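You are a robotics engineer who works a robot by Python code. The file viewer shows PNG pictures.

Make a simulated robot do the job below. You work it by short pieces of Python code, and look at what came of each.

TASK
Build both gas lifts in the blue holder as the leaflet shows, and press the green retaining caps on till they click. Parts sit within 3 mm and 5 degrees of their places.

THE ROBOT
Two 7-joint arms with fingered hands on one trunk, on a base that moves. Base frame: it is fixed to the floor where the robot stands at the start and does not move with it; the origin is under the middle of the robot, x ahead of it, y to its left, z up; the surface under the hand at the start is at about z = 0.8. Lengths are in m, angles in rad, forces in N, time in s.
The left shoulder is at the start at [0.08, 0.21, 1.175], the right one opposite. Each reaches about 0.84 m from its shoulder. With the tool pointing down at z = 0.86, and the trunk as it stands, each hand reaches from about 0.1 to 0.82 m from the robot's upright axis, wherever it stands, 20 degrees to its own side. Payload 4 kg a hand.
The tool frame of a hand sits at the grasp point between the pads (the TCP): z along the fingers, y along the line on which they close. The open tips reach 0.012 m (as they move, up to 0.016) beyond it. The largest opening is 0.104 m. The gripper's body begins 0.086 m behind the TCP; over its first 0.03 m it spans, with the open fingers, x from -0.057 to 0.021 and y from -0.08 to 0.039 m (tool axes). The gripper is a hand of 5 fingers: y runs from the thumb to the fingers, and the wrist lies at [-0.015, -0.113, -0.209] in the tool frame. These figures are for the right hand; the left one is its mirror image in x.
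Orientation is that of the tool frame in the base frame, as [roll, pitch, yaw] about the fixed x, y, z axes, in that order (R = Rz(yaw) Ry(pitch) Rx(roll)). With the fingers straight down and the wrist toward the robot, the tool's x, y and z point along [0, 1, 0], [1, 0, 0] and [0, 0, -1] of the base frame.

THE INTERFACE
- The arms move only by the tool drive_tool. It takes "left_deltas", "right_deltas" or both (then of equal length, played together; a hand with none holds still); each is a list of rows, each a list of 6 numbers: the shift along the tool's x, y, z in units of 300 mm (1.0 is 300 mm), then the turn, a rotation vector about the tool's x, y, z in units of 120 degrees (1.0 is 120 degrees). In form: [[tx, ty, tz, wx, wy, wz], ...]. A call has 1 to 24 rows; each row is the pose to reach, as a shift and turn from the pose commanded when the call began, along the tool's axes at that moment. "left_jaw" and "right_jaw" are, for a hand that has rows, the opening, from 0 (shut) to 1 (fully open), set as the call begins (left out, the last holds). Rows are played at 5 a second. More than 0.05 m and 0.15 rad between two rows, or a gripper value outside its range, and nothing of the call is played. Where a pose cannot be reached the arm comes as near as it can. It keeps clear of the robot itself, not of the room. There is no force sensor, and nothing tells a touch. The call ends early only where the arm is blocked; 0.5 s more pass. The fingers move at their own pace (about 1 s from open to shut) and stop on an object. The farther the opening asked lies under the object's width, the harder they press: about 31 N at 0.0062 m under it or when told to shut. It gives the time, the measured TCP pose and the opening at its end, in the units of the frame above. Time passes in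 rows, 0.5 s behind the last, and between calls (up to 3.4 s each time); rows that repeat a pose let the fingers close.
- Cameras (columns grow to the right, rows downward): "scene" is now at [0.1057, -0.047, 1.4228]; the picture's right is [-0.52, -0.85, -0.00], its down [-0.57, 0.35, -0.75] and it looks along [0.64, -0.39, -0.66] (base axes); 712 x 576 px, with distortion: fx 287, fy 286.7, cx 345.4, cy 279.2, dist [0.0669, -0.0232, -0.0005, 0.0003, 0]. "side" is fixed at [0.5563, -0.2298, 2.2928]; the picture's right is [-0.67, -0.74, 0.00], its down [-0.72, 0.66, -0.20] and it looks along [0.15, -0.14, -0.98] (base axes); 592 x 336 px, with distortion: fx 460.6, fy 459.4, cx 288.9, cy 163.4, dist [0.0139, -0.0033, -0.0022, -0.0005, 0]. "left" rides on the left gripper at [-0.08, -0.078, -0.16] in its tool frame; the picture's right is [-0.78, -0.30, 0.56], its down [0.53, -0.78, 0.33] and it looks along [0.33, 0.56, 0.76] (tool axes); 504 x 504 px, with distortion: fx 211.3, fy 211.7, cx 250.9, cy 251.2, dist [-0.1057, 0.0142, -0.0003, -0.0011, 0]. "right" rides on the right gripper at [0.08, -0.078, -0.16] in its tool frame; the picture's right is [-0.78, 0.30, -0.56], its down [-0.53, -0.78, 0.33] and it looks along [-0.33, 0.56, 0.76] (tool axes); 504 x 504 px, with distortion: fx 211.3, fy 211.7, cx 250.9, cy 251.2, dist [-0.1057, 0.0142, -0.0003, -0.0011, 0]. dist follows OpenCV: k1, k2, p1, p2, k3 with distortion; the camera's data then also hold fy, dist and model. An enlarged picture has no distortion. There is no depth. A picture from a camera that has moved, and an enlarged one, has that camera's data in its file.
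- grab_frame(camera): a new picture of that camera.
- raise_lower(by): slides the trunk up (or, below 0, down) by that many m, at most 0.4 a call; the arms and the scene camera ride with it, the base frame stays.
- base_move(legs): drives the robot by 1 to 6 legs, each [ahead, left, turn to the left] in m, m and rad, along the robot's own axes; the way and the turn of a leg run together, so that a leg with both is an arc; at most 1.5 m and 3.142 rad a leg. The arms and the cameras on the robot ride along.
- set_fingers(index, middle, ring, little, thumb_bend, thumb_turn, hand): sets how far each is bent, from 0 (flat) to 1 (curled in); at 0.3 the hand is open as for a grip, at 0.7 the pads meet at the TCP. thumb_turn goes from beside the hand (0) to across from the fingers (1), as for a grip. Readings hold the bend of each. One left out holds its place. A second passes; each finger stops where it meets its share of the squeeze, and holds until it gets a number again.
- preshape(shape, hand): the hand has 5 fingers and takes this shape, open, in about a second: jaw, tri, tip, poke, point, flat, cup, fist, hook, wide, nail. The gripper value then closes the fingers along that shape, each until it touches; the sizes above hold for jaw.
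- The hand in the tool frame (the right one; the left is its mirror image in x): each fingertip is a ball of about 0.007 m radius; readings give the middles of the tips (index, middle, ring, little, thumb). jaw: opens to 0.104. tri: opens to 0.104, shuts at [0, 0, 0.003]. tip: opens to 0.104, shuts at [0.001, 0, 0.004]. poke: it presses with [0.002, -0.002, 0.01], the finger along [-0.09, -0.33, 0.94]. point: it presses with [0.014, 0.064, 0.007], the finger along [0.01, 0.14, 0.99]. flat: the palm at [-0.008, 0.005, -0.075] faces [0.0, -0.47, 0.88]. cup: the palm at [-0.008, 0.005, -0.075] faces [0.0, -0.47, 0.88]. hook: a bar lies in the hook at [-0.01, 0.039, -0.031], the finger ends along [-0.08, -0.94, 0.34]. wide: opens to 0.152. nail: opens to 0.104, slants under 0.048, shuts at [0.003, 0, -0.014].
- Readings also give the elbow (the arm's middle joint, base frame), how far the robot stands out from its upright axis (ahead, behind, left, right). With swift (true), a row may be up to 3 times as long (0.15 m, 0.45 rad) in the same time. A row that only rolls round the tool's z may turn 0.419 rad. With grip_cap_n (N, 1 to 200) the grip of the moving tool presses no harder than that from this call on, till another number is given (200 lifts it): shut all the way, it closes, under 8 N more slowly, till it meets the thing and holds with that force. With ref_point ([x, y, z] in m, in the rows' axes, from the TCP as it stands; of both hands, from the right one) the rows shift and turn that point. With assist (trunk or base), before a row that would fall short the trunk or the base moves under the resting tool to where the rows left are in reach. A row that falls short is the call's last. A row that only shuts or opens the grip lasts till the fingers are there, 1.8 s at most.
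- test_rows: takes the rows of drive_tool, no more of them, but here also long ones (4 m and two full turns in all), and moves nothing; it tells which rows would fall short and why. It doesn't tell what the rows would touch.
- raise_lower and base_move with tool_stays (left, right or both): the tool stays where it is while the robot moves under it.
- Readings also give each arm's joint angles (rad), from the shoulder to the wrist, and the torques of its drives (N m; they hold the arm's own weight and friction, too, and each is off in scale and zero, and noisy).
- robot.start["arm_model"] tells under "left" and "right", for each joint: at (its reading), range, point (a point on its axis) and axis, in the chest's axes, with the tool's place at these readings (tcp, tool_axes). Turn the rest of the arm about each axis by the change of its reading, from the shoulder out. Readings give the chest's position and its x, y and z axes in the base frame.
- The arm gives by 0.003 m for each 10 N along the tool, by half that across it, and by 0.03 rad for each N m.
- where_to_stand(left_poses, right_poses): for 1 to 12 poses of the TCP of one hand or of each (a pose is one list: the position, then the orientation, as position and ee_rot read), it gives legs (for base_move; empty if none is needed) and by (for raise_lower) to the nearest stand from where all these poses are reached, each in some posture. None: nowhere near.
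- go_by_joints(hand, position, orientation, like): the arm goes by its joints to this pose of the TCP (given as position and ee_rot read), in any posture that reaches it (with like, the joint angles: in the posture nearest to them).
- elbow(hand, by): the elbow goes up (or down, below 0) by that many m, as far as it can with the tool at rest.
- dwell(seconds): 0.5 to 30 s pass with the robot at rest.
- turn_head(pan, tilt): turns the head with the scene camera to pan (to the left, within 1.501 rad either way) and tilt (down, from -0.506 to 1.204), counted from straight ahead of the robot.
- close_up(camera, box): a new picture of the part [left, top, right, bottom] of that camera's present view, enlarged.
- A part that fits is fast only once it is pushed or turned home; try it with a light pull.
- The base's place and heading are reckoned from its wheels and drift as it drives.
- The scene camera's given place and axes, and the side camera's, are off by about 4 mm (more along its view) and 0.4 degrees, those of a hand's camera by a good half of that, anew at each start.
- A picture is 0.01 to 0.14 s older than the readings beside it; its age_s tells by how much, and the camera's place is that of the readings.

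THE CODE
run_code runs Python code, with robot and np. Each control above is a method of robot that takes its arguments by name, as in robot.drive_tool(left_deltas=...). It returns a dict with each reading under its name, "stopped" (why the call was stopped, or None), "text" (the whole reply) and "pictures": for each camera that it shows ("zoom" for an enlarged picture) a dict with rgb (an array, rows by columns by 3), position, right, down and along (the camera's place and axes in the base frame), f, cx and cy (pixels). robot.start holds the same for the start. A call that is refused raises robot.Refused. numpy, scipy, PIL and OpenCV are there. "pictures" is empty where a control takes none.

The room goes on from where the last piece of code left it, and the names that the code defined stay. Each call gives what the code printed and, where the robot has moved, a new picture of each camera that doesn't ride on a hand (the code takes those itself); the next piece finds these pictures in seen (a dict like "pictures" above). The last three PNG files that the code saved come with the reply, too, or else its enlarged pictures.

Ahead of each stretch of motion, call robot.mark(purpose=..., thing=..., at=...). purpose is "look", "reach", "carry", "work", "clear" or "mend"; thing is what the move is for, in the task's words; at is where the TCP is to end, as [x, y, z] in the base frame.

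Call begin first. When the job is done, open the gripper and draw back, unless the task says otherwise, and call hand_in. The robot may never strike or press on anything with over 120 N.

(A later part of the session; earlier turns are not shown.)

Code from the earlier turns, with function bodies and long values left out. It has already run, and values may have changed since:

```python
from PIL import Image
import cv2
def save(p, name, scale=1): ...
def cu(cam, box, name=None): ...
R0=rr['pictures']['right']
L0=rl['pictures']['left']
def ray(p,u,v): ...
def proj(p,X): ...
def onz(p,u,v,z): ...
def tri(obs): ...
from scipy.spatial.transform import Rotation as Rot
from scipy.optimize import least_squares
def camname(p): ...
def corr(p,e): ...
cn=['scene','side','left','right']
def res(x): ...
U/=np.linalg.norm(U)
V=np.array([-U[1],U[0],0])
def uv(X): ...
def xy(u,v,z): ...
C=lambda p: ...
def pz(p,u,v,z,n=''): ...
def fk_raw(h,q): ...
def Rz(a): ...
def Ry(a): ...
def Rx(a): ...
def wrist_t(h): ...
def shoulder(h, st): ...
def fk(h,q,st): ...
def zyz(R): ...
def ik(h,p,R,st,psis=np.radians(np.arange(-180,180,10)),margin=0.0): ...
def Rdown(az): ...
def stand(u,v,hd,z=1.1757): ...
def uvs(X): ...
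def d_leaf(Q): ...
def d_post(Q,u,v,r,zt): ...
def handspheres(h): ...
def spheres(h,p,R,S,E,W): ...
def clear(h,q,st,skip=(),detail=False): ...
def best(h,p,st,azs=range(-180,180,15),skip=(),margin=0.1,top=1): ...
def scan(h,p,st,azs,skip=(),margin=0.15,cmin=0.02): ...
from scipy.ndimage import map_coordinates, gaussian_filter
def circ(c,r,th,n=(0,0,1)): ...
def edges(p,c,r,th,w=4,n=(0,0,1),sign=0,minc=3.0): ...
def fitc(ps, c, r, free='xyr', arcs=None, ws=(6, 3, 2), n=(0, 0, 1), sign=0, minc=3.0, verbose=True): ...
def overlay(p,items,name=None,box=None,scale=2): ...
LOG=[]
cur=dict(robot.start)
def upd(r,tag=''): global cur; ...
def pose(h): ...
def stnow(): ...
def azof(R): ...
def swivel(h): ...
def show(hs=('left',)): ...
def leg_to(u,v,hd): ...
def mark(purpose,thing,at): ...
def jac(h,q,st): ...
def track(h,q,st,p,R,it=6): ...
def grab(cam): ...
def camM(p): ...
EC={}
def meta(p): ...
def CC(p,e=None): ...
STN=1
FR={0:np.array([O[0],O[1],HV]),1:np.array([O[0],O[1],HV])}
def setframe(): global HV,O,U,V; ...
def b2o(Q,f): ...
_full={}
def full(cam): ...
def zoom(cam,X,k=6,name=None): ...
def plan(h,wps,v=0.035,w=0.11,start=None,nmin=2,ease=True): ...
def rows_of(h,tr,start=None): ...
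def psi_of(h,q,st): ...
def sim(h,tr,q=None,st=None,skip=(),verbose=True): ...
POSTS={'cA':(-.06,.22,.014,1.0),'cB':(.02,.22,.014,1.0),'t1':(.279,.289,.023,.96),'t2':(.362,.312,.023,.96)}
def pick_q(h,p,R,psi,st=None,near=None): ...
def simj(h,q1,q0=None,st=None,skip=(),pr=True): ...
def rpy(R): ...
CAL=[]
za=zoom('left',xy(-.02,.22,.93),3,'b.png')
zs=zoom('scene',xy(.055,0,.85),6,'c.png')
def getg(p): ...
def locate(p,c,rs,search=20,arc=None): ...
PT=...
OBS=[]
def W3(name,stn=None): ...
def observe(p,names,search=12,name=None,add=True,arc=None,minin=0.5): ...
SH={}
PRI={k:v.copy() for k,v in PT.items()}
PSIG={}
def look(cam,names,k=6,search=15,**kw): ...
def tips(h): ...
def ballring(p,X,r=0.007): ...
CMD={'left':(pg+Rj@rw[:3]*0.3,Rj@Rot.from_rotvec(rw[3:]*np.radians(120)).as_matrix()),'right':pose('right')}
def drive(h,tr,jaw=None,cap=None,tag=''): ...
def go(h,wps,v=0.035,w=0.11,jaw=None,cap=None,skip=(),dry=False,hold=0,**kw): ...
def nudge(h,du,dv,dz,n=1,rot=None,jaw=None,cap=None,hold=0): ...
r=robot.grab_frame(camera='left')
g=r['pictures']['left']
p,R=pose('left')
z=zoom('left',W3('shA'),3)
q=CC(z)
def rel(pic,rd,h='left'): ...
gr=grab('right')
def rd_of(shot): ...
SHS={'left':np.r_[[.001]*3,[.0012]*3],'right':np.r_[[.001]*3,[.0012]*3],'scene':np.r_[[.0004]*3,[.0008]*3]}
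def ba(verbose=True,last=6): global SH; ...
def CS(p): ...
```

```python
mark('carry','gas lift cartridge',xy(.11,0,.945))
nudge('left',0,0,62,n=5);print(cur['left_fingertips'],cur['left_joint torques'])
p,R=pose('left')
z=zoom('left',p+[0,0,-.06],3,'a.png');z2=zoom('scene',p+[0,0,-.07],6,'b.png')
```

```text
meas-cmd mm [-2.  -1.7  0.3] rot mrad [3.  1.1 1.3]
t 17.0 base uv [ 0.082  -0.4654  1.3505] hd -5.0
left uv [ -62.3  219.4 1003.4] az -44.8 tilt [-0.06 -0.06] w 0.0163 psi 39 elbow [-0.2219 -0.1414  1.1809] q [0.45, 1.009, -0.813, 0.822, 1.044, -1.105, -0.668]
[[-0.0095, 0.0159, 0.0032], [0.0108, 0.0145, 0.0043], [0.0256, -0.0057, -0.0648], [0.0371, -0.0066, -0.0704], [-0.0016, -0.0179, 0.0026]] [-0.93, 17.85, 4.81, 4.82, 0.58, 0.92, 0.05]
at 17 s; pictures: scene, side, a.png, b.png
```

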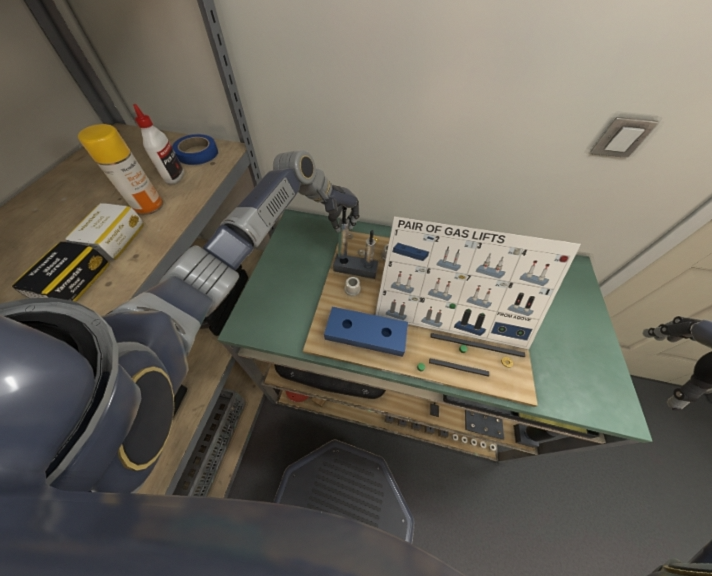

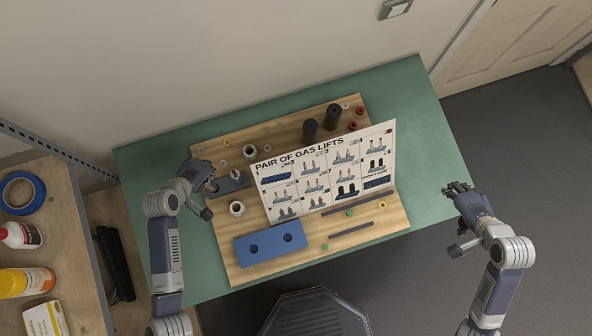

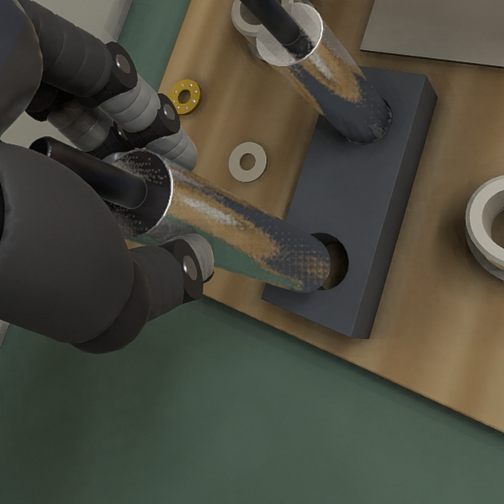

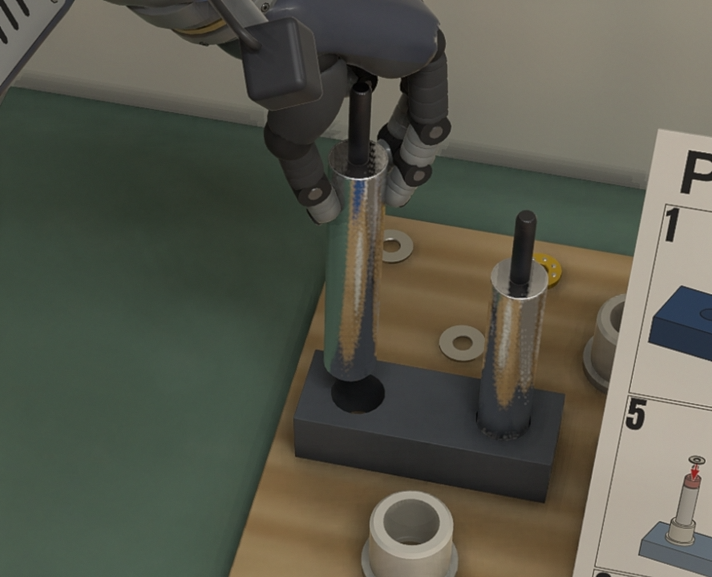

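```python
def axis_n(a,b):n=a*U+b*V+np.array([0,0,1.]);return n/np.linalg.norm(n)
def model_pts(p,x,parts):
    # x = centre(3), tilt u, tilt v ; parts: ('sil',r,h0,h1) silhouette lines, ('near'|'far'|'all',r,h) rim arcs
    c=x[:3];n=axis_n(x[3],x[4]);d=p['position']-c;d=d-n*(d@n);D=np.linalg.norm(d);a=d/D;b=np.cross(n,a);Xs=[];Ts=[]
    for t in parts:
        r=t[1];ph=np.arccos(min(r/D,1))
        if t[0]=='sil':
            for s in(1,-1):
                hh=np.linspace(t[2],t[3],t[4] if len(t)>4 else 25);Xs.append(c+np.outer(hh,n)+r*(np.cos(ph)*a+s*np.sin(ph)*b));Ts.append(np.tile(n,(len(hh),1)))
        else:
            th={'near':np.linspace(-ph,ph,30)*.95,'far':np.pi+np.linspace(-1,1,30)*(np.pi-ph)*.95,'all':np.linspace(0,2*np.pi,60,endpoint=False)}[t[0]]
            Xs.append(c+t[2]*n+r*(np.outer(np.cos(th),a)+np.outer(np.sin(th),b)));Ts.append(np.outer(-np.sin(th),a)+np.outer(np.cos(th),b))
    return np.concatenate(Xs),np.concatenate(Ts)
def edge_at(p,X,T,w,minc=3.0):
    g=getg(p);q=proj(p,X);t=proj(p,X+1e-5*T)-q;t/=np.linalg.norm(t,axis=1)[:,None];nr=np.c_[t[:,1],-t[:,0]];s=np.arange(-w-1,w+1.01,.25);H,W_=g.shape[:2]
    prof=0
    for dt in(-1,0,1):
        xx=q[:,None]+s[None,:,None]*nr[:,None]+dt*t[:,None]
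        prof=prof+np.stack([map_coordinates(g[...,k],[xx[...,1],xx[...,0]],order=1,mode='nearest') for k in range(3)],-1)/3
    m=np.linalg.norm(prof[:,4:]-prof[:,:-4],axis=-1)/1.73;j=m.argmax(1);mx=m.max(1);ii=np.arange(m.shape[1])[None]
    ww=np.maximum(m-.6*mx[:,None],0)*(abs(ii-j[:,None])<=4);so=(ww*s[2:-2]).sum(1)/np.maximum(ww.sum(1),1e-9)
    ok=(mx>minc)&(j>0)&(j<m.shape[1]-1)&(q[:,0]>3)&(q[:,0]<W_-3)&(q[:,1]>3)&(q[:,1]<H-3)
    return q+so[:,None]*nr,nr,ok
def fitrev(views,x0,free=(0,1,2,3,4),ws=(8,4,2,2),sig=(.005,.005,.005,.05,.05),verbose=True,name=None,minc=3.0):
    x=np.array(x0,float);x0=x.copy();free=list(free);sig=np.array(sig)
    for w in ws:
        Es=[edge_at(p,*model_pts(p,x,parts),w,minc) for p,parts in views]
        def f(y):
            xx=x.copy();xx[free]=y
            return np.concatenate([((proj(p,model_pts(p,xx,parts)[0])-e)*nr).sum(1)[ok] for (p,parts),(e,nr,ok) in zip(views,Es)]+[((xx-x0)/sig)[free]*.5])
        s=least_squares(f,x[free],loss='cauchy',f_scale=max(.5,w/5),x_scale=sig[free]/5);x[free]=s.x
    if verbose:print('rev',np.round(uv(x[:3])*1000,2),'tilt deg',np.round(np.degrees(x[3:5]),2),'inl',int((abs(s.fun)<.7).sum()),'of',sum(len(e[2]) for e in Es))
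    return x
def drawrev(p,x,parts,name,extra=(),pad=60,size=900):
    X=model_pts(p,x,parts)[0];q=proj(p,X);c=(q.max(0)+q.min(0))/2;h=max(q.max(0)-q.min(0))/2+pad
    return overlay(p,[X]+list(extra),name,box=(c[0]-h,c[1]-h,c[0]+h,c[1]+h),scale=max(1,min(6,round(size/2/h))))
def side_by_side(ims,name):
    H=max(i.shape[0] for i in ims);Image.fromarray(np.concatenate([np.pad(i,((0,H-i.shape[0]),(0,6),(0,0))) for i in ims],1)).save(name)
observe(z,['w2','shB']);observe(z2,['w2','shB']);look('left',['bush1top','hA','hB','w3'],k=5);look('scene',['hA','hB','bush1top']);ba(False,last=3)
top=[('sil',.014,-.125,-.035),('near',.0138,0)]
x=fitrev([(CS(z),top),(CS(z2),top)],np.r_[p[:2],p[2]+.0178,0,0])
n=axis_n(*x[3:]);best_=[]
for L in (.128,.131,.134,.137,.14,.143,.146):
    xb=fitrev([(CS(z),[('near',.0135,0)]),(CS(z2),[('near',.0135,0)])],np.r_[x[:3]-n*L,x[3:]],free=(2,),ws=(3,2),verbose=True)
parts=top+[('near',.0135,-.135)]
side_by_side([drawrev(CS(z),x,parts,None),drawrev(CS(z2),x,parts,None)],'a.png')
```

```text
left w2 off mm [0.91 0.4 ] d 11.53 inl 1.00 
left shB off mm [0.74 0.12] d 28.00 inl 0.69 
scene w2 off mm [ 0.19 -0.38] d 11.32 inl 1.00 
scene shB off mm [ 0.39 -0.27] d 28.05 inl 0.73 
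left bush1top off mm [0.74 0.24] d 28.80 inl 1.00 
left w3 off mm [ 0.52 -0.01] d 11.31 inl 1.00 
scene hA off mm [ 0.3 -0.2] d 28.52 inl 1.00 
scene hB off mm [ 0.25 -0.14] d 28.48 inl 1.00 
scene bush1top off mm [ 0.29 -0.3 ] d 28.73 inl 1.00 
BA n 71 rms px 0.11 frame [ 0.6556 -0.1728 -0.4284] sd [0.9258 0.9315 2.0058]
('left', 7) true-given (tool axes) [ 2.1 -0.1 -0.7] true cam in read tool [ -76.8  -78.  -159.6] rot [ 0.9 -0.9  0.7]
('left', 8) true-given (tool axes) [ 2.8 -1.6 -0.1] true cam in read tool [ -78.   -77.1 -158.9] rot [-0.2  0.1 -0.3]
('scene', 8) [-0.07 -0.02 -0.03  0.12 -0.04 -0.02]
rev [ -60.63  220.52 1020.05] tilt deg [1.35 0.23] inl 85 of 160
rev [-63.65 220.   891.88] tilt deg [1.35 0.23] inl 10 of 60
rev [-63.72 219.99 891.09] tilt deg [1.35 0.23] inl 10 of 60
rev [-63.79 219.98 886.9 ] tilt deg [1.35 0.23] inl 6 of 60
rev [-63.87 219.97 883.18] tilt deg [1.35 0.23] inl 6 of 60
rev [-63.94 219.96 877.88] tilt deg [1.35 0.23] inl 10 of 60
rev [-64.01 219.94 874.1 ] tilt deg [1.35 0.23] inl 24 of 60
rev [-64.08 219.93 874.1 ] tilt deg [1.35 0.23] inl 23 of 60
at 17 s; pictures: a.png
```

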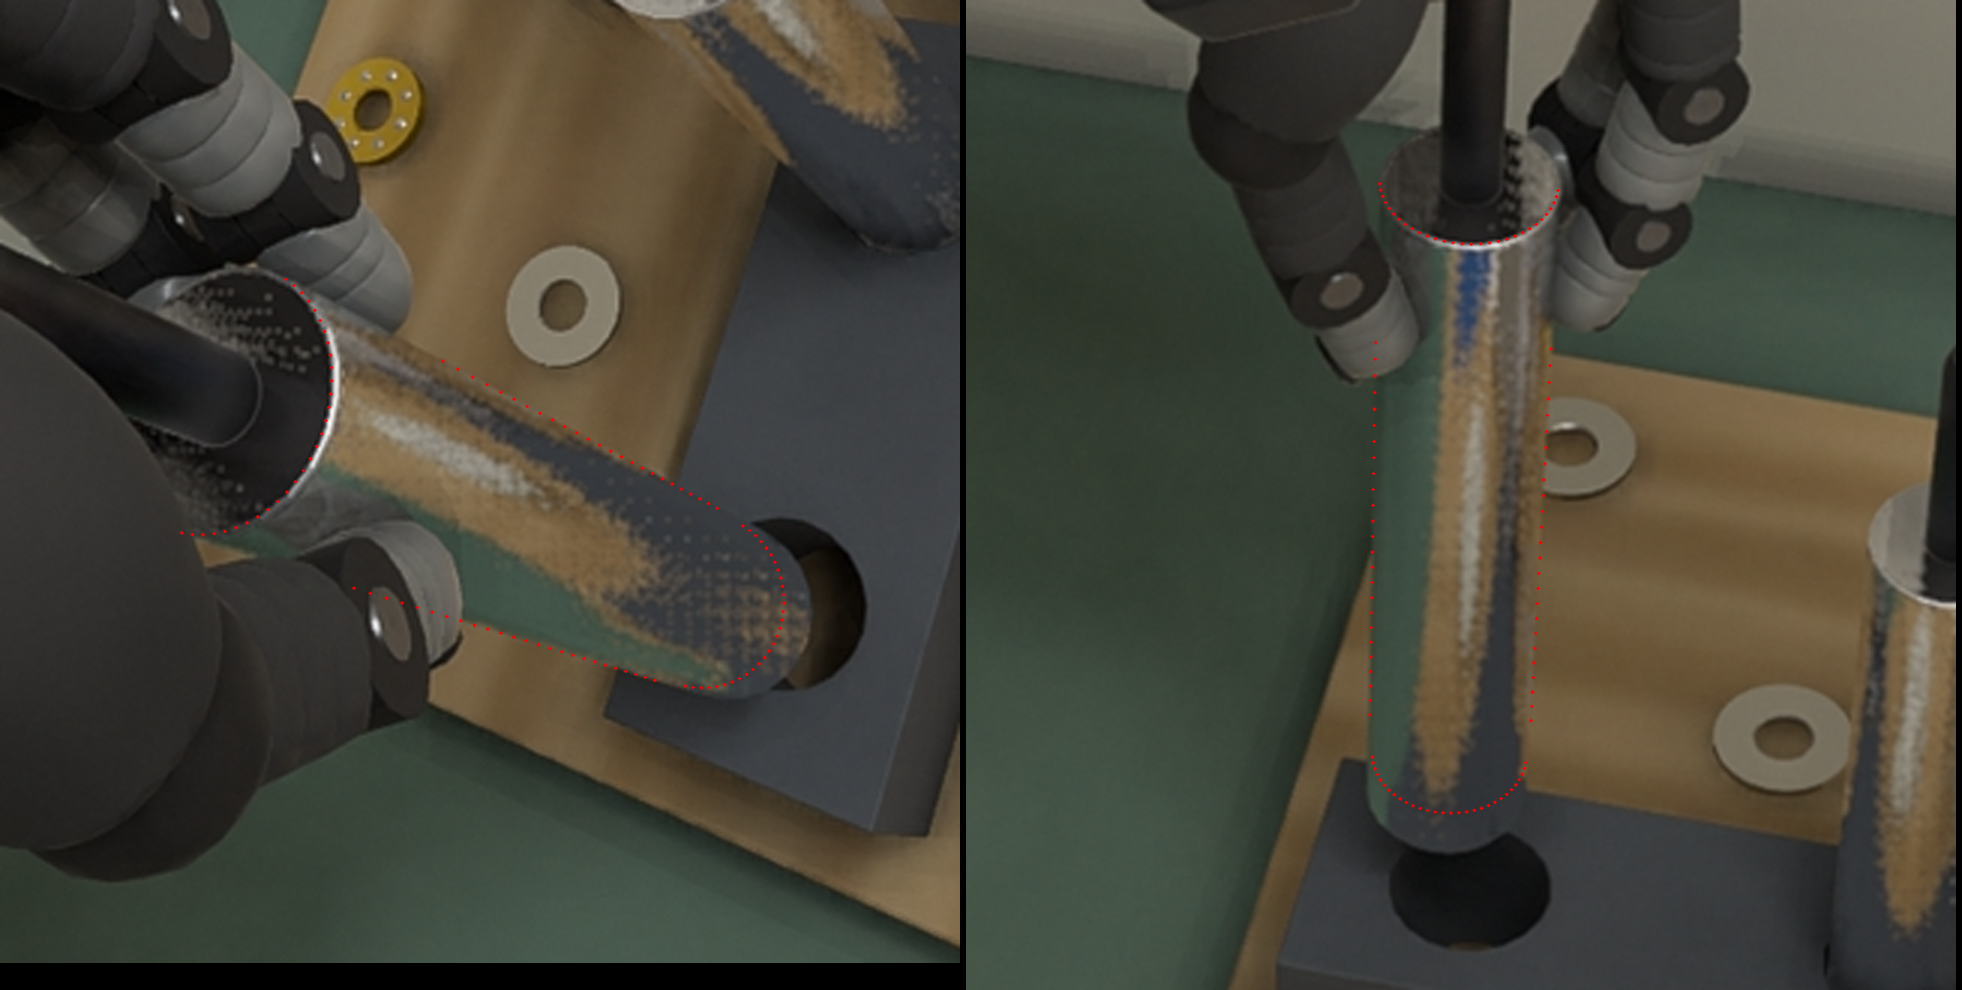

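```python
def held_from(h,c,n):
    p,R=pose(h);return R.T@(c-p),R.T@n
def pose_for(held,c,az):
    R=Rdown(az);n=R@held[1];ax=np.cross(n,[0,0,1.]);R=Rot.from_rotvec(ax/max(np.linalg.norm(ax),1e-9)*np.arcsin(np.linalg.norm(ax))).as_matrix()@R
    return np.array(c)-R@held[0],R
LC=0.1448
H=held_from('left',x[:3]-axis_n(*x[3:])*LC,axis_n(*x[3:]));print(H)
POSTS.pop('cA')
pt,Rt=pose_for(H,xy(.11,0,.857),-85)
go('left',[(xy(-.04,.09,1.012),Rdown(-60)),(pt+xy(-.02,0,.02)-xy(0,0,0),Rt),(pt,Rt)],v=0.03)
CART=[('sil',.014,.005,.105),('near',.014,.0015),('near',.0138,LC)]
def shots(h,X,k=4,lm=('hA','hB'),cams=None,search=15):
    zs_=[]
    for cam in cams or (h,'scene'):
        zs_.append(zoom(cam,X,k if cam!='scene' else 6))
    return zs_
def pred(h,H):
    p,R=pose(h);n=R@H[1];return np.r_[p+R@H[0],n@U/n[2],n@V/n[2]]
zl,zs=shots('left',xy(.11,0,.9),3);side_by_side([cv2.resize(zl['rgb'],None,fx=2,fy=2),cv2.resize(zs['rgb'],None,fx=1.75,fy=1.75)],'a.png');save(full('left'),'b.png',2)
```

```text
(array([ 0.0014, -0.0004,  0.1281]), array([-0.0139,  0.0179, -0.9997]))
rows 13 err 0.0000 lim 0.58 psi 36 q [ 0.47  0.68 -1.05  1.45  1.07 -1.32 -0.79] {'shelf': 0.071, 'cB': 0.069}
  meas-cmd mm [-0.1 -1.7 -0.2] rot mrad [-1.2  1.6  3.3]
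t 20.1 base uv [ 0.0817 -0.4654  1.3512] hd -5.0
left uv [108.   -1.5 984.9] az -84.8 tilt [ 1.2  -0.75] w 0.0161 psi 36 elbow [-0.2081 -0.2104  1.1113] q [0.485, 0.677, -1.07, 1.47, 1.07, -1.319, -0.778]
at 20 s; pictures: scene, side, b.png
```

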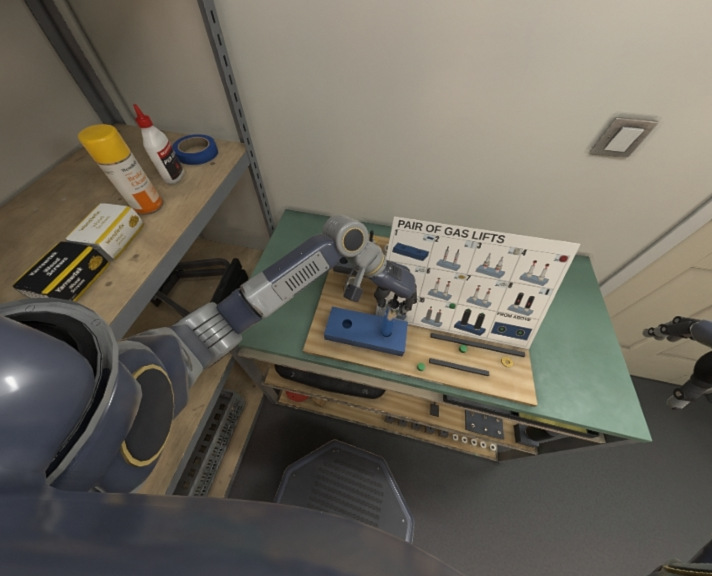

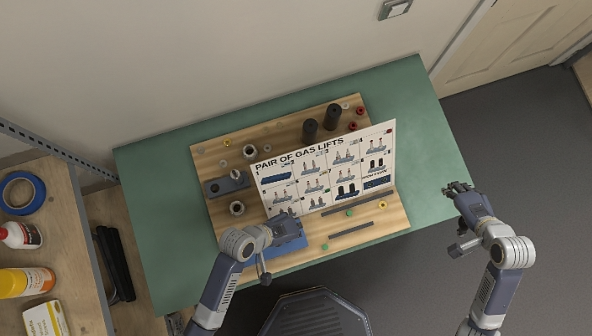

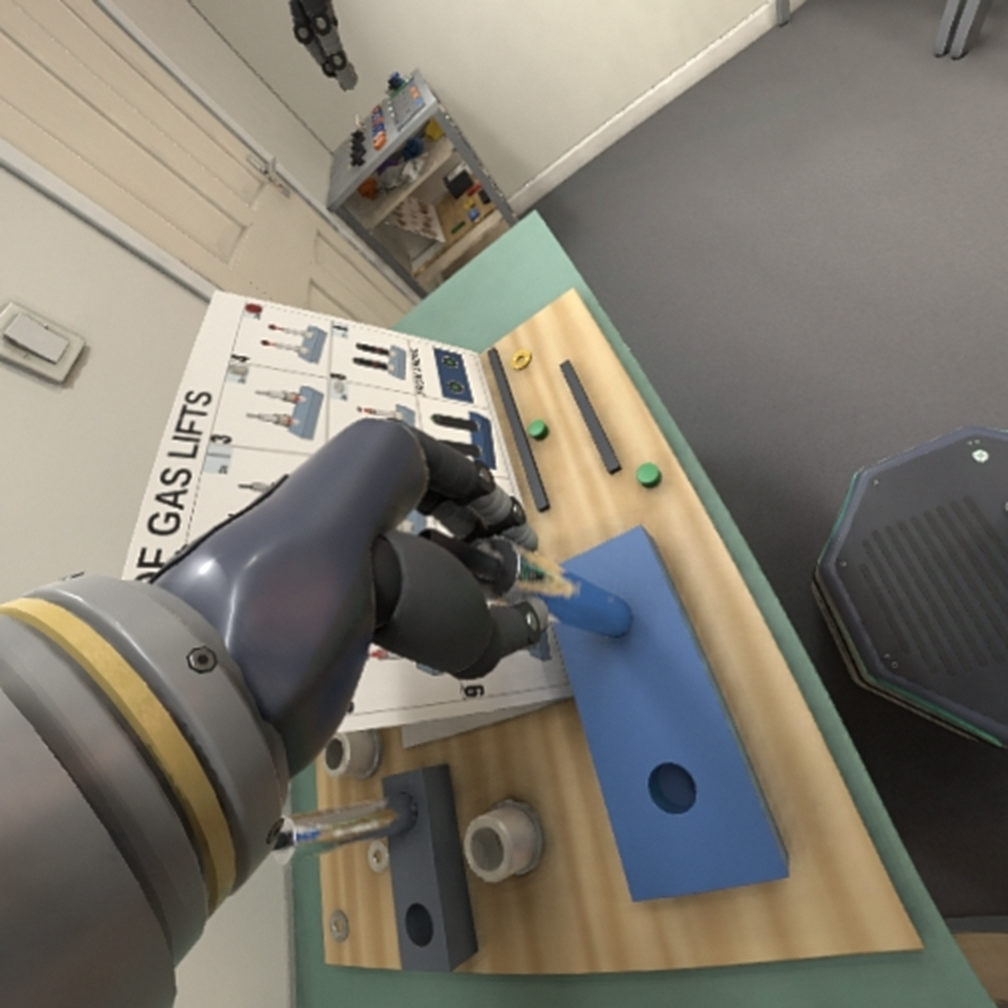

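```python
look('left',['hA','cap1','cap2','bush1top','w2'],k=6);look('scene',['hA','cap1','bush1top']);ba(False,last=2)
zb=zoom('left',xy(.11,0,.865),6)
x=pred('left',H);print(uv(x[:3]),x[3:])
vw=[(CS(zl),CART),(CS(zs),CART),(CS(zb),[('sil',.014,.003,.04),('near',.014,.0015)])]
x=fitrev(vw,x,ws=(5,3,2,2))
hb=[(W3('hB'),.01425)]
side_by_side([drawrev(CS(zb),x,vw[2][1],None,hb,pad=30),drawrev(CS(zs),x,[('sil',.014,.003,.04),('near',.014,.0015)],None,hb,pad=25)],'a.png')
side_by_side([drawrev(CS(zl),x,CART,None,hb,pad=30),drawrev(CS(zs),x,CART,None,hb,pad=25)],'b.png')
```

```text
left hA off mm [-0.59 -0.44] d 28.71 inl 0.94 
left cap1 off mm [-0.19 -0.44] d 17.84 inl 0.79 
left cap2 off mm [-0.17 -0.25] d 17.81 inl 0.84 
left bush1top off mm [-0.74 -0.32] d 28.90 inl 0.96 
left w2 off mm [-0.84  0.07] d 11.08 inl 0.88 
scene hA off mm [ 0.03 -0.15] d 28.53 inl 1.00 
scene cap1 off mm [-0.   -0.06] d 18.32 inl 0.82 
scene bush1top off mm [-0.31 -0.33] d 28.85 inl 0.41 REJ
BA n 78 rms px 0.10 frame [ 0.6558 -0.1726 -0.4285] sd [0.7481 0.7663 1.9153]
('left', 9) true-given (tool axes) [ 3.1 -0.9  0.5] true cam in read tool [ -77.5  -78.1 -159.4] rot [0.2 0.1 0.3]
('scene', 9) [-0.01 -0.03 -0.02  0.1   0.01  0.08]
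[ 0.1103 -0.0019  0.8568] [-0.0018  0.0009]
rev [108.27  -2.53 856.8 ] tilt deg [0.28 0.82] inl 199 of 300
at 20 s; pictures: a.png, b.png
```

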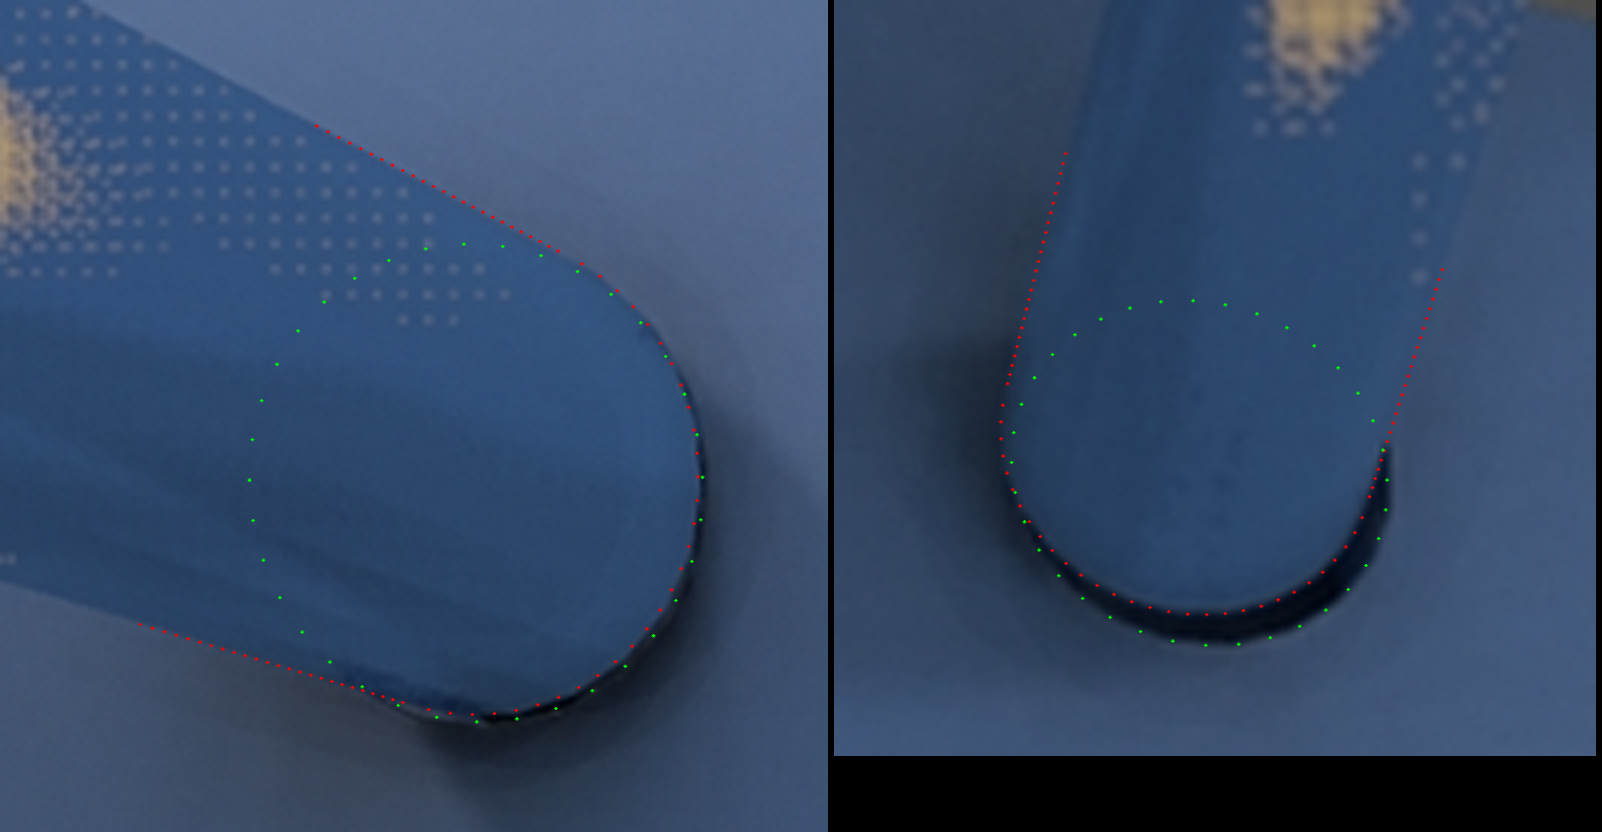

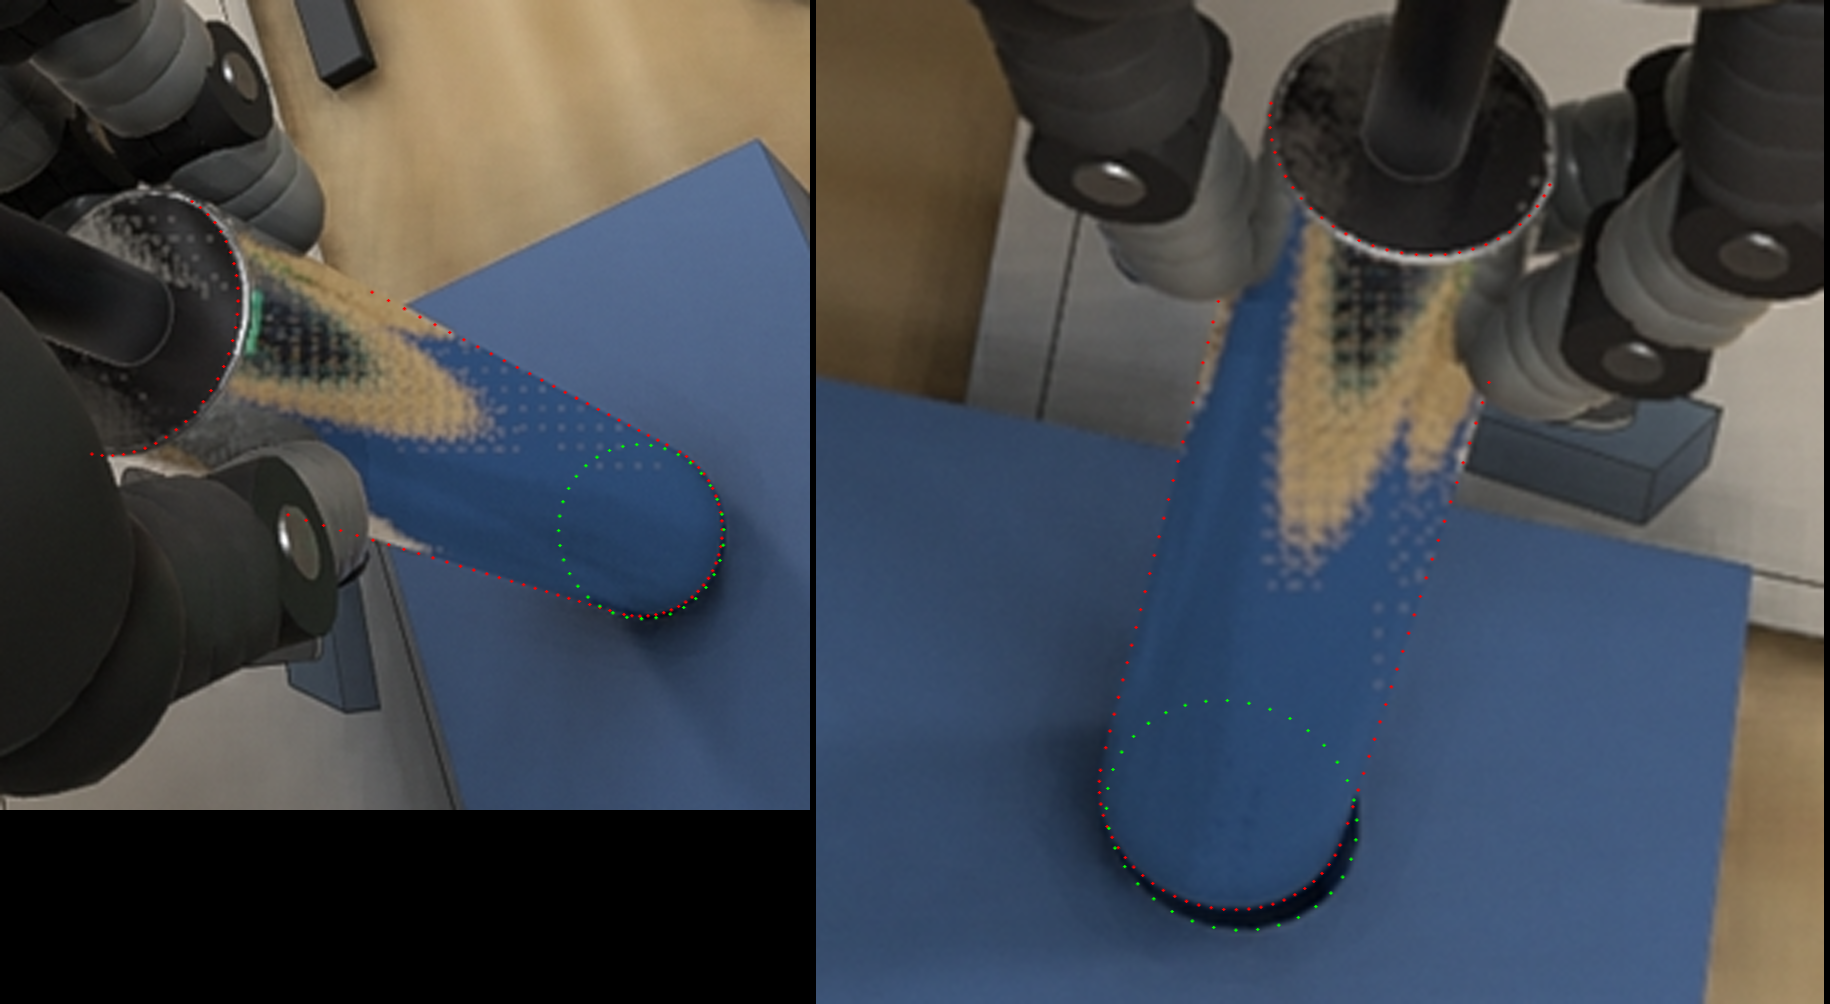

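```python
def correct(h,x,target,n=2,tilt=True,jaw=None,cap=None,dry=False):
    nn=axis_n(x[3],x[4]);rv=np.cross(nn,[0,0,1.]) if tilt else np.zeros(3);p,R=CMD[h];c=x[:3];tr=[]
    for i in range(n):
        f=(i+1)/n;Q=Rot.from_rotvec(rv*f).as_matrix();tr.append((c+(np.array(target)-c)*f+Q@(p-c),Q@R))
    if dry:return tr
    drive(h,tr,jaw,cap);show((h,))
def cart_meas(hole,H,lm=('cap1','bush1top'),x0=None,name='a.png'):
    other='hA' if hole=='hB' else None
    look('left',([other] if other else [])+list(lm),k=6);look('scene',([other] if other else [])+['cap1']);ba(False,last=2)
    c=W3(hole);zl=zoom('left',c+[0,0,.05],3);zs=zoom('scene',c+[0,0,.05]);zb=zoom('left',c+[0,0,.015],6)
    x=pred('left',H) if x0 is None else x0
    low=[('sil',.014,.003,.04),('near',.014,.0015)]
    x=fitrev([(CS(zl),CART),(CS(zs),CART),(CS(zb),low)],x,ws=(6,3,2,2));hb=[(c,.01425)]
    side_by_side([drawrev(CS(zb),x,low,None,hb,pad=30,size=800),drawrev(CS(zs),x,CART,None,hb,pad=25,size=800)],name);return x
H=held_from('left',x[:3],axis_n(*x[3:]))
correct('left',x,xy(.11,0,.8515))
x=cart_meas('hB',H)
```

```text
meas-cmd mm [ 0.2 -0.2 -0.2] rot mrad [-0.2  0.9  2.3]
t 20.7 base uv [ 0.082  -0.4655  1.3512] hd -5.0
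left uv [109.6   0.8 979.6] az -84.9 tilt [1.41 0.07] w 0.0161 psi 36 elbow [-0.2083 -0.2124  1.1082] q [0.487, 0.667, -1.072, 1.463, 1.061, -1.299, -0.796]
left hA off mm [ 0.25 -0.15] d 28.69 inl 0.92 
left cap1 off mm [ 0.65 -0.3 ] d 17.86 inl 0.78 
left bush1top off mm [ 0.25 -0.18] d 28.87 inl 0.97 
scene hA off mm [ 0.09 -0.11] d 28.54 inl 1.00 
scene cap1 off mm [ 0.07 -0.06] d 18.35 inl 0.84 
BA n 83 rms px 0.10 frame [ 0.6556 -0.1726 -0.4285] sd [0.6764 0.6962 1.8834]
('left', 10) true-given (tool axes) [ 2.9 -1.3  0.5] true cam in read tool [ -76.9  -78.3 -160. ] rot [-0.4 -0.2  0.4]
('scene', 10) [-0.02 -0.02 -0.02  0.07 -0.03  0.06]
rev [109.74   2.7  851.65] tilt deg [ 0.09 -0.23] inl 200 of 300
at 21 s; pictures: scene, side, a.png
```

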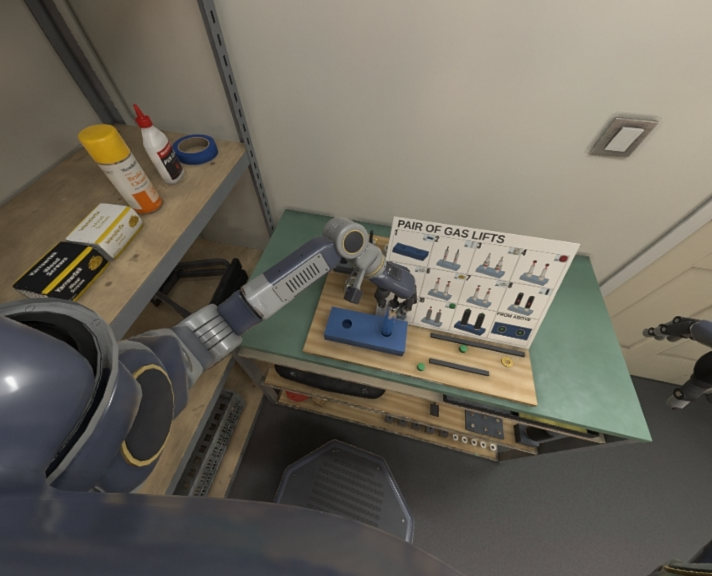

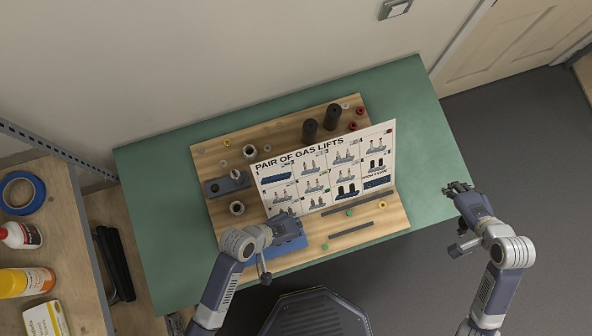

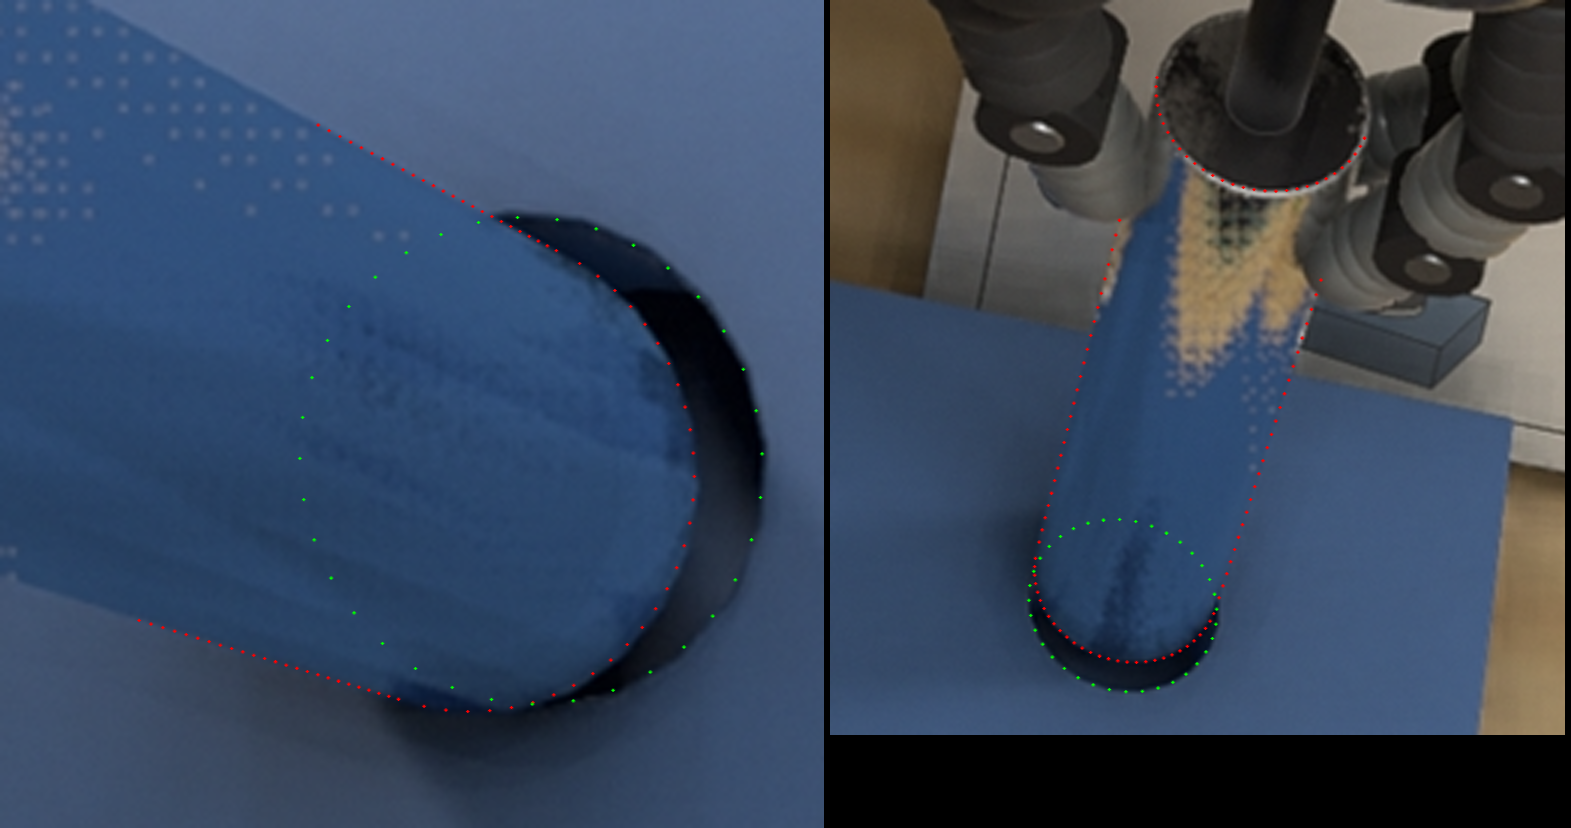

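```python
HIST=[]
_drive0=drive
def drive(h,tr,jaw=None,cap=None,tag=''):
    q0=np.array(cur[h+'_joint angles']);c0=CMD[h];r=_drive0(h,tr,jaw,cap,tag);HIST.append(dict(h=h,q0=q0,c0=c0,tr=tr,i=len(LOG),st=stnow(),stn=STN));return r
H=held_from('left',x[:3],axis_n(*x[3:]))
correct('left',x,xy(.11,0.0002,.8508),n=1,tilt=False)
x=cart_meas('hB',H)
```

```text
meas-cmd mm [-0.2  0.1  0.2] rot mrad [-0.2  0.9  2.3]
t 21.3 base uv [ 0.082  -0.4653  1.3512] hd -5.0
left uv [109.5  -1.4 979.2] az -84.9 tilt [1.41 0.07] w 0.0162 psi 36 elbow [-0.2085 -0.2159  1.1053] q [0.494, 0.656, -1.077, 1.475, 1.052, -1.3, -0.792]
left hA off mm [0.08 0.5 ] d 28.68 inl 0.91 
left cap1 off mm [0.3  0.52] d 17.84 inl 0.77 
left bush1top off mm [0.04 0.62] d 28.89 inl 0.94 
scene hA off mm [ 0.04 -0.05] d 28.53 inl 1.00 
scene cap1 off mm [-0.01  0.04] d 18.31 inl 0.84 
BA n 88 rms px 0.10 frame [ 0.6556 -0.1727 -0.4285] sd [0.6367 0.6565 1.8658]
('scene', 11) [-0.01 -0.01 -0.04  0.02  0.02  0.09]
('left', 11) true-given (tool axes) [ 2.5 -1.3  0.4] true cam in read tool [ -78.8  -78.9 -159.5] rot [0.  0.2 0.2]
rev [110.22  -1.34 849.58] tilt deg [-0.03  0.15] inl 170 of 300
at 21 s; pictures: scene, side, a.png
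```

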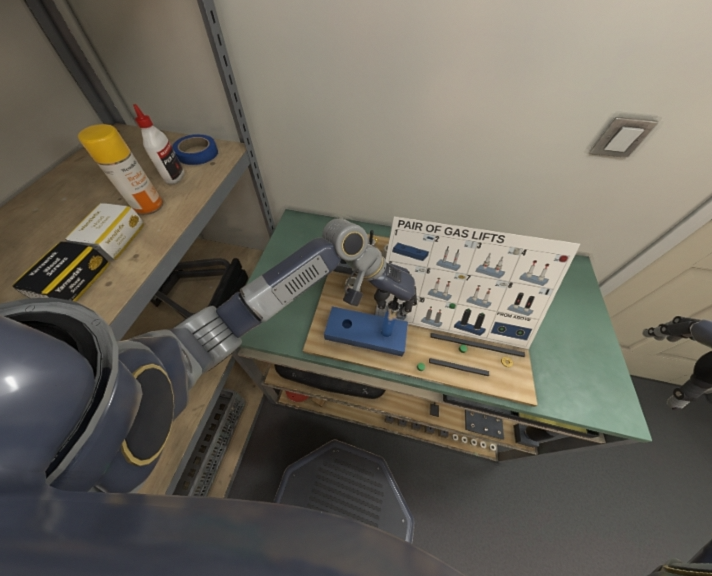

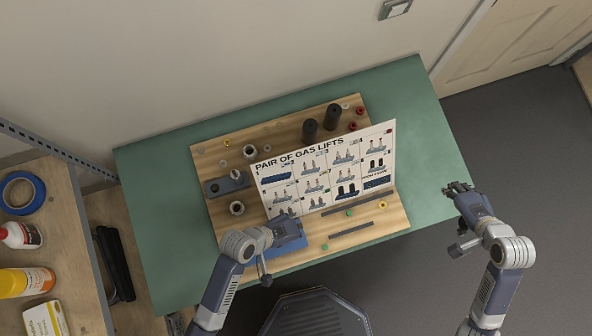

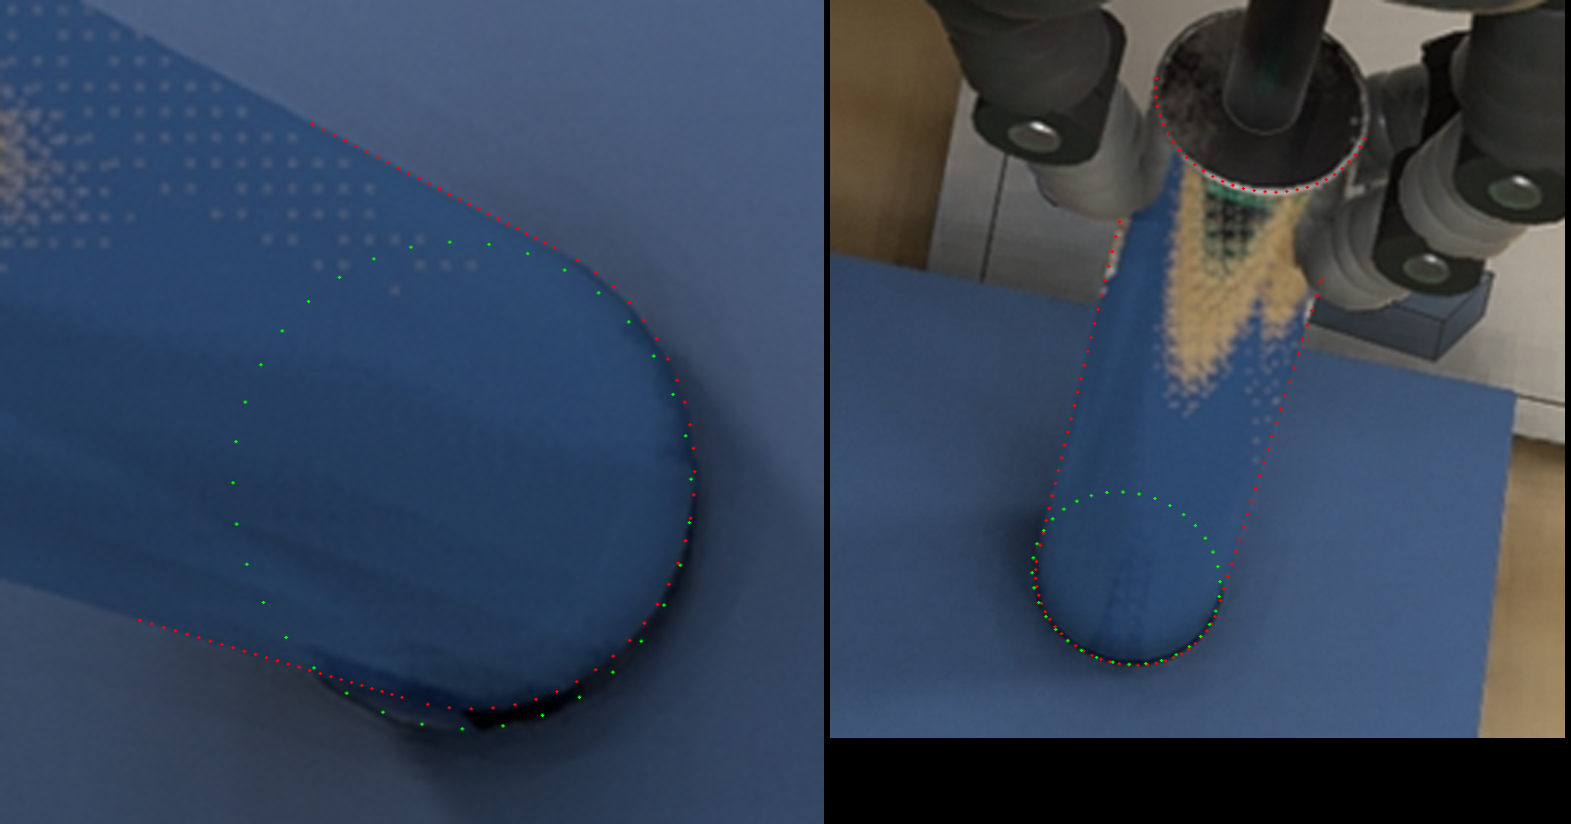

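```python
def fkm(h,rd):
    p,R,_,_=fk_raw(h,rd[h+'_joint angles']);A=np.array(rd['chest axes']).T
    return np.array(rd['chest position'])+A@p,A@R
for i in(3,5,7,8,9,10,11):
    s=('left',i);p=[o['p'] for o in OBS if o['p']['shot']==s][0];q=CS(p);rd=rd_of(s)
    M0=np.array([[-0.7762,0.5349,0.3340],[-0.2962,-0.7770,0.5554],[0.5566,0.3320,0.7615]])
    Rg_=camM(p)@np.linalg.inv(M0);Rt_=camM(CC(p,SH[s]))@np.linalg.inv(M0)
    true=q['position']-Rt_@np.array([-.0778,-.0784,-.1594]);giv=p['position']-Rg_@np.array([-.0805,-.0772,-.1596]);pf,Rf=fkm('left',rd)
    print(i,'true',np.round(uv(true)*1000,1),'given-true',np.round((uv(giv)-uv(true))*1000,1),'read-true',np.round((uv(rd['left_position'])-uv(true))*1000,1),'fk-true',np.round((uv(pf)-uv(true))*1000,1),rd['left_joint angles'],rd['left_joint torques'])
print(uv(CMD['left'][0]))
```

```text
3 true [ 124.5   53.7 1153.6] given-true [0.1 0.4 0.1] read-true [-0.7  1.7  0.2] fk-true [-1.8 -2.4  1.7] [-0.883, 0.85, 0.485, 1.649, -0.62, -1.726, 0.112] [-0.44, 12.19, -1.65, 3.16, -0.24, 0.82, 0.02]
5 true [ -74.   150.3 1040.1] given-true [ 0.7 -0.1  1.1] read-true [-0.5 -0.   0.9] fk-true [-1.7 -2.1  2.5] [0.672, 0.885, -0.881, 1.274, 0.974, -1.286, -0.492] [-0.61, 12.88, 4.52, 3.91, 0.21, 0.73, 0.06]
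7 true [-60.4 220.7 941.6] given-true [-1.  -0.6 -1. ] read-true [ 0.7 -1.  -0.1] fk-true [-2.1 -1.7  2.1] [0.403, 0.96, -0.819, 0.67, 1.087, -0.969, -0.791] [-0.54, 15.53, 3.38, 4.18, 0.31, 0.57, 0.07]
8 true [ -61.8  220.4 1002.9] given-true [ 0.7  0.2 -0.3] read-true [-0.7 -0.9  0.5] fk-true [-1.4 -1.8  1.2] [0.45, 1.009, -0.813, 0.822, 1.044, -1.105, -0.668] [-0.93, 17.85, 4.81, 4.82, 0.58, 0.92, 0.05]
9 true [108.4  -1.2 984.9] given-true [-0.4 -0.4  0.2] read-true [-0.3 -0.3  0. ] fk-true [-2.3 -1.8  2.4] [0.485, 0.677, -1.07, 1.47, 1.07, -1.319, -0.778] [-0.09, 9.79, 4.68, 5.16, 0.68, 0.84, 0.07]
10 true [109.4   1.7 980.1] given-true [ 0.1 -0.3  0.3] read-true [ 0.1 -0.9 -0.5] fk-true [-2.4 -1.9  2.7] [0.487, 0.667, -1.072, 1.463, 1.061, -1.299, -0.796] [-0.2, 9.8, 4.74, 5.3, 0.6, 0.81, 0.07]
11 true [109.2  -2.2 979.5] given-true [0.1 0.2 0.2] read-true [ 0.2  0.8 -0.3] fk-true [-2.1 -1.5  2.2] [0.494, 0.656, -1.077, 1.475, 1.052, -1.3, -0.792] [-0.71, 9.8, 4.84, 4.95, 0.65, 0.8, 0.12]
[ 0.1096 -0.0015  0.979 ]
at 21 s; pictures: none, as the robot has not moved
```

```python
H=held_from('left',x[:3],axis_n(*x[3:]))
p,R=CMD['left'];tr=[(p+V*.0006,R),(p+V*.0007-[0,0,.0015],R),(p+V*.0007-[0,0,.0035],R),(p+V*.0007-[0,0,.0055],R)]
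drive('left',tr);show();print(cur['left_joint torques'],cur['left_fingertips'])
x=cart_meas('hB',H)
```

```text
meas-cmd mm [ 0.7 -0.1  4. ] rot mrad [-3.7  0.1  3.3]
t 22.4 base uv [ 0.0819 -0.4654  1.3507] hd -5.0
left uv [110.3  -0.9 977.5] az -84.8 tilt [1.57 0.2 ] w 0.0146 psi 36 elbow [-0.2058 -0.214   1.1062] q [0.492, 0.653, -1.077, 1.466, 1.052, -1.292, -0.801]
[-0.5, 8.33, 3.22, 3.47, 0.26, 0.22, 0.03] [[-0.0088, 0.0127, 0.0038], [0.0089, 0.0151, 0.0039], [0.0249, -0.0037, -0.0654], [0.0373, -0.0041, -0.0706], [0.003, -0.0171, 0.0014]]
left hA off mm [-0.72  1.41] d 28.63 inl 0.91 
left cap1 off mm [-0.88  1.38] d 17.84 inl 0.77 
left bush1top off mm [-0.69  1.31] d 28.84 inl 0.94 
scene hA off mm [ 0.14 -0.2 ] d 28.51 inl 1.00 
scene cap1 off mm [ 0.1  -0.15] d 18.33 inl 0.83 
BA n 93 rms px 0.10 frame [ 0.6558 -0.1729 -0.4286] sd [0.6115 0.6308 1.8552]
('left', 12) true-given (tool axes) [ 1.6 -0.6  0.1] true cam in read tool [ -77.4  -78.5 -159.3] rot [ 0.1  0.  -0.3]
('scene', 12) [-0.02 -0.05 -0.01  0.14 -0.04  0.04]
rev [109.06  -5.19 849.29] tilt deg [0.26 2.43] inl 181 of 300
at 22 s; pictures: scene, side, a.png
```

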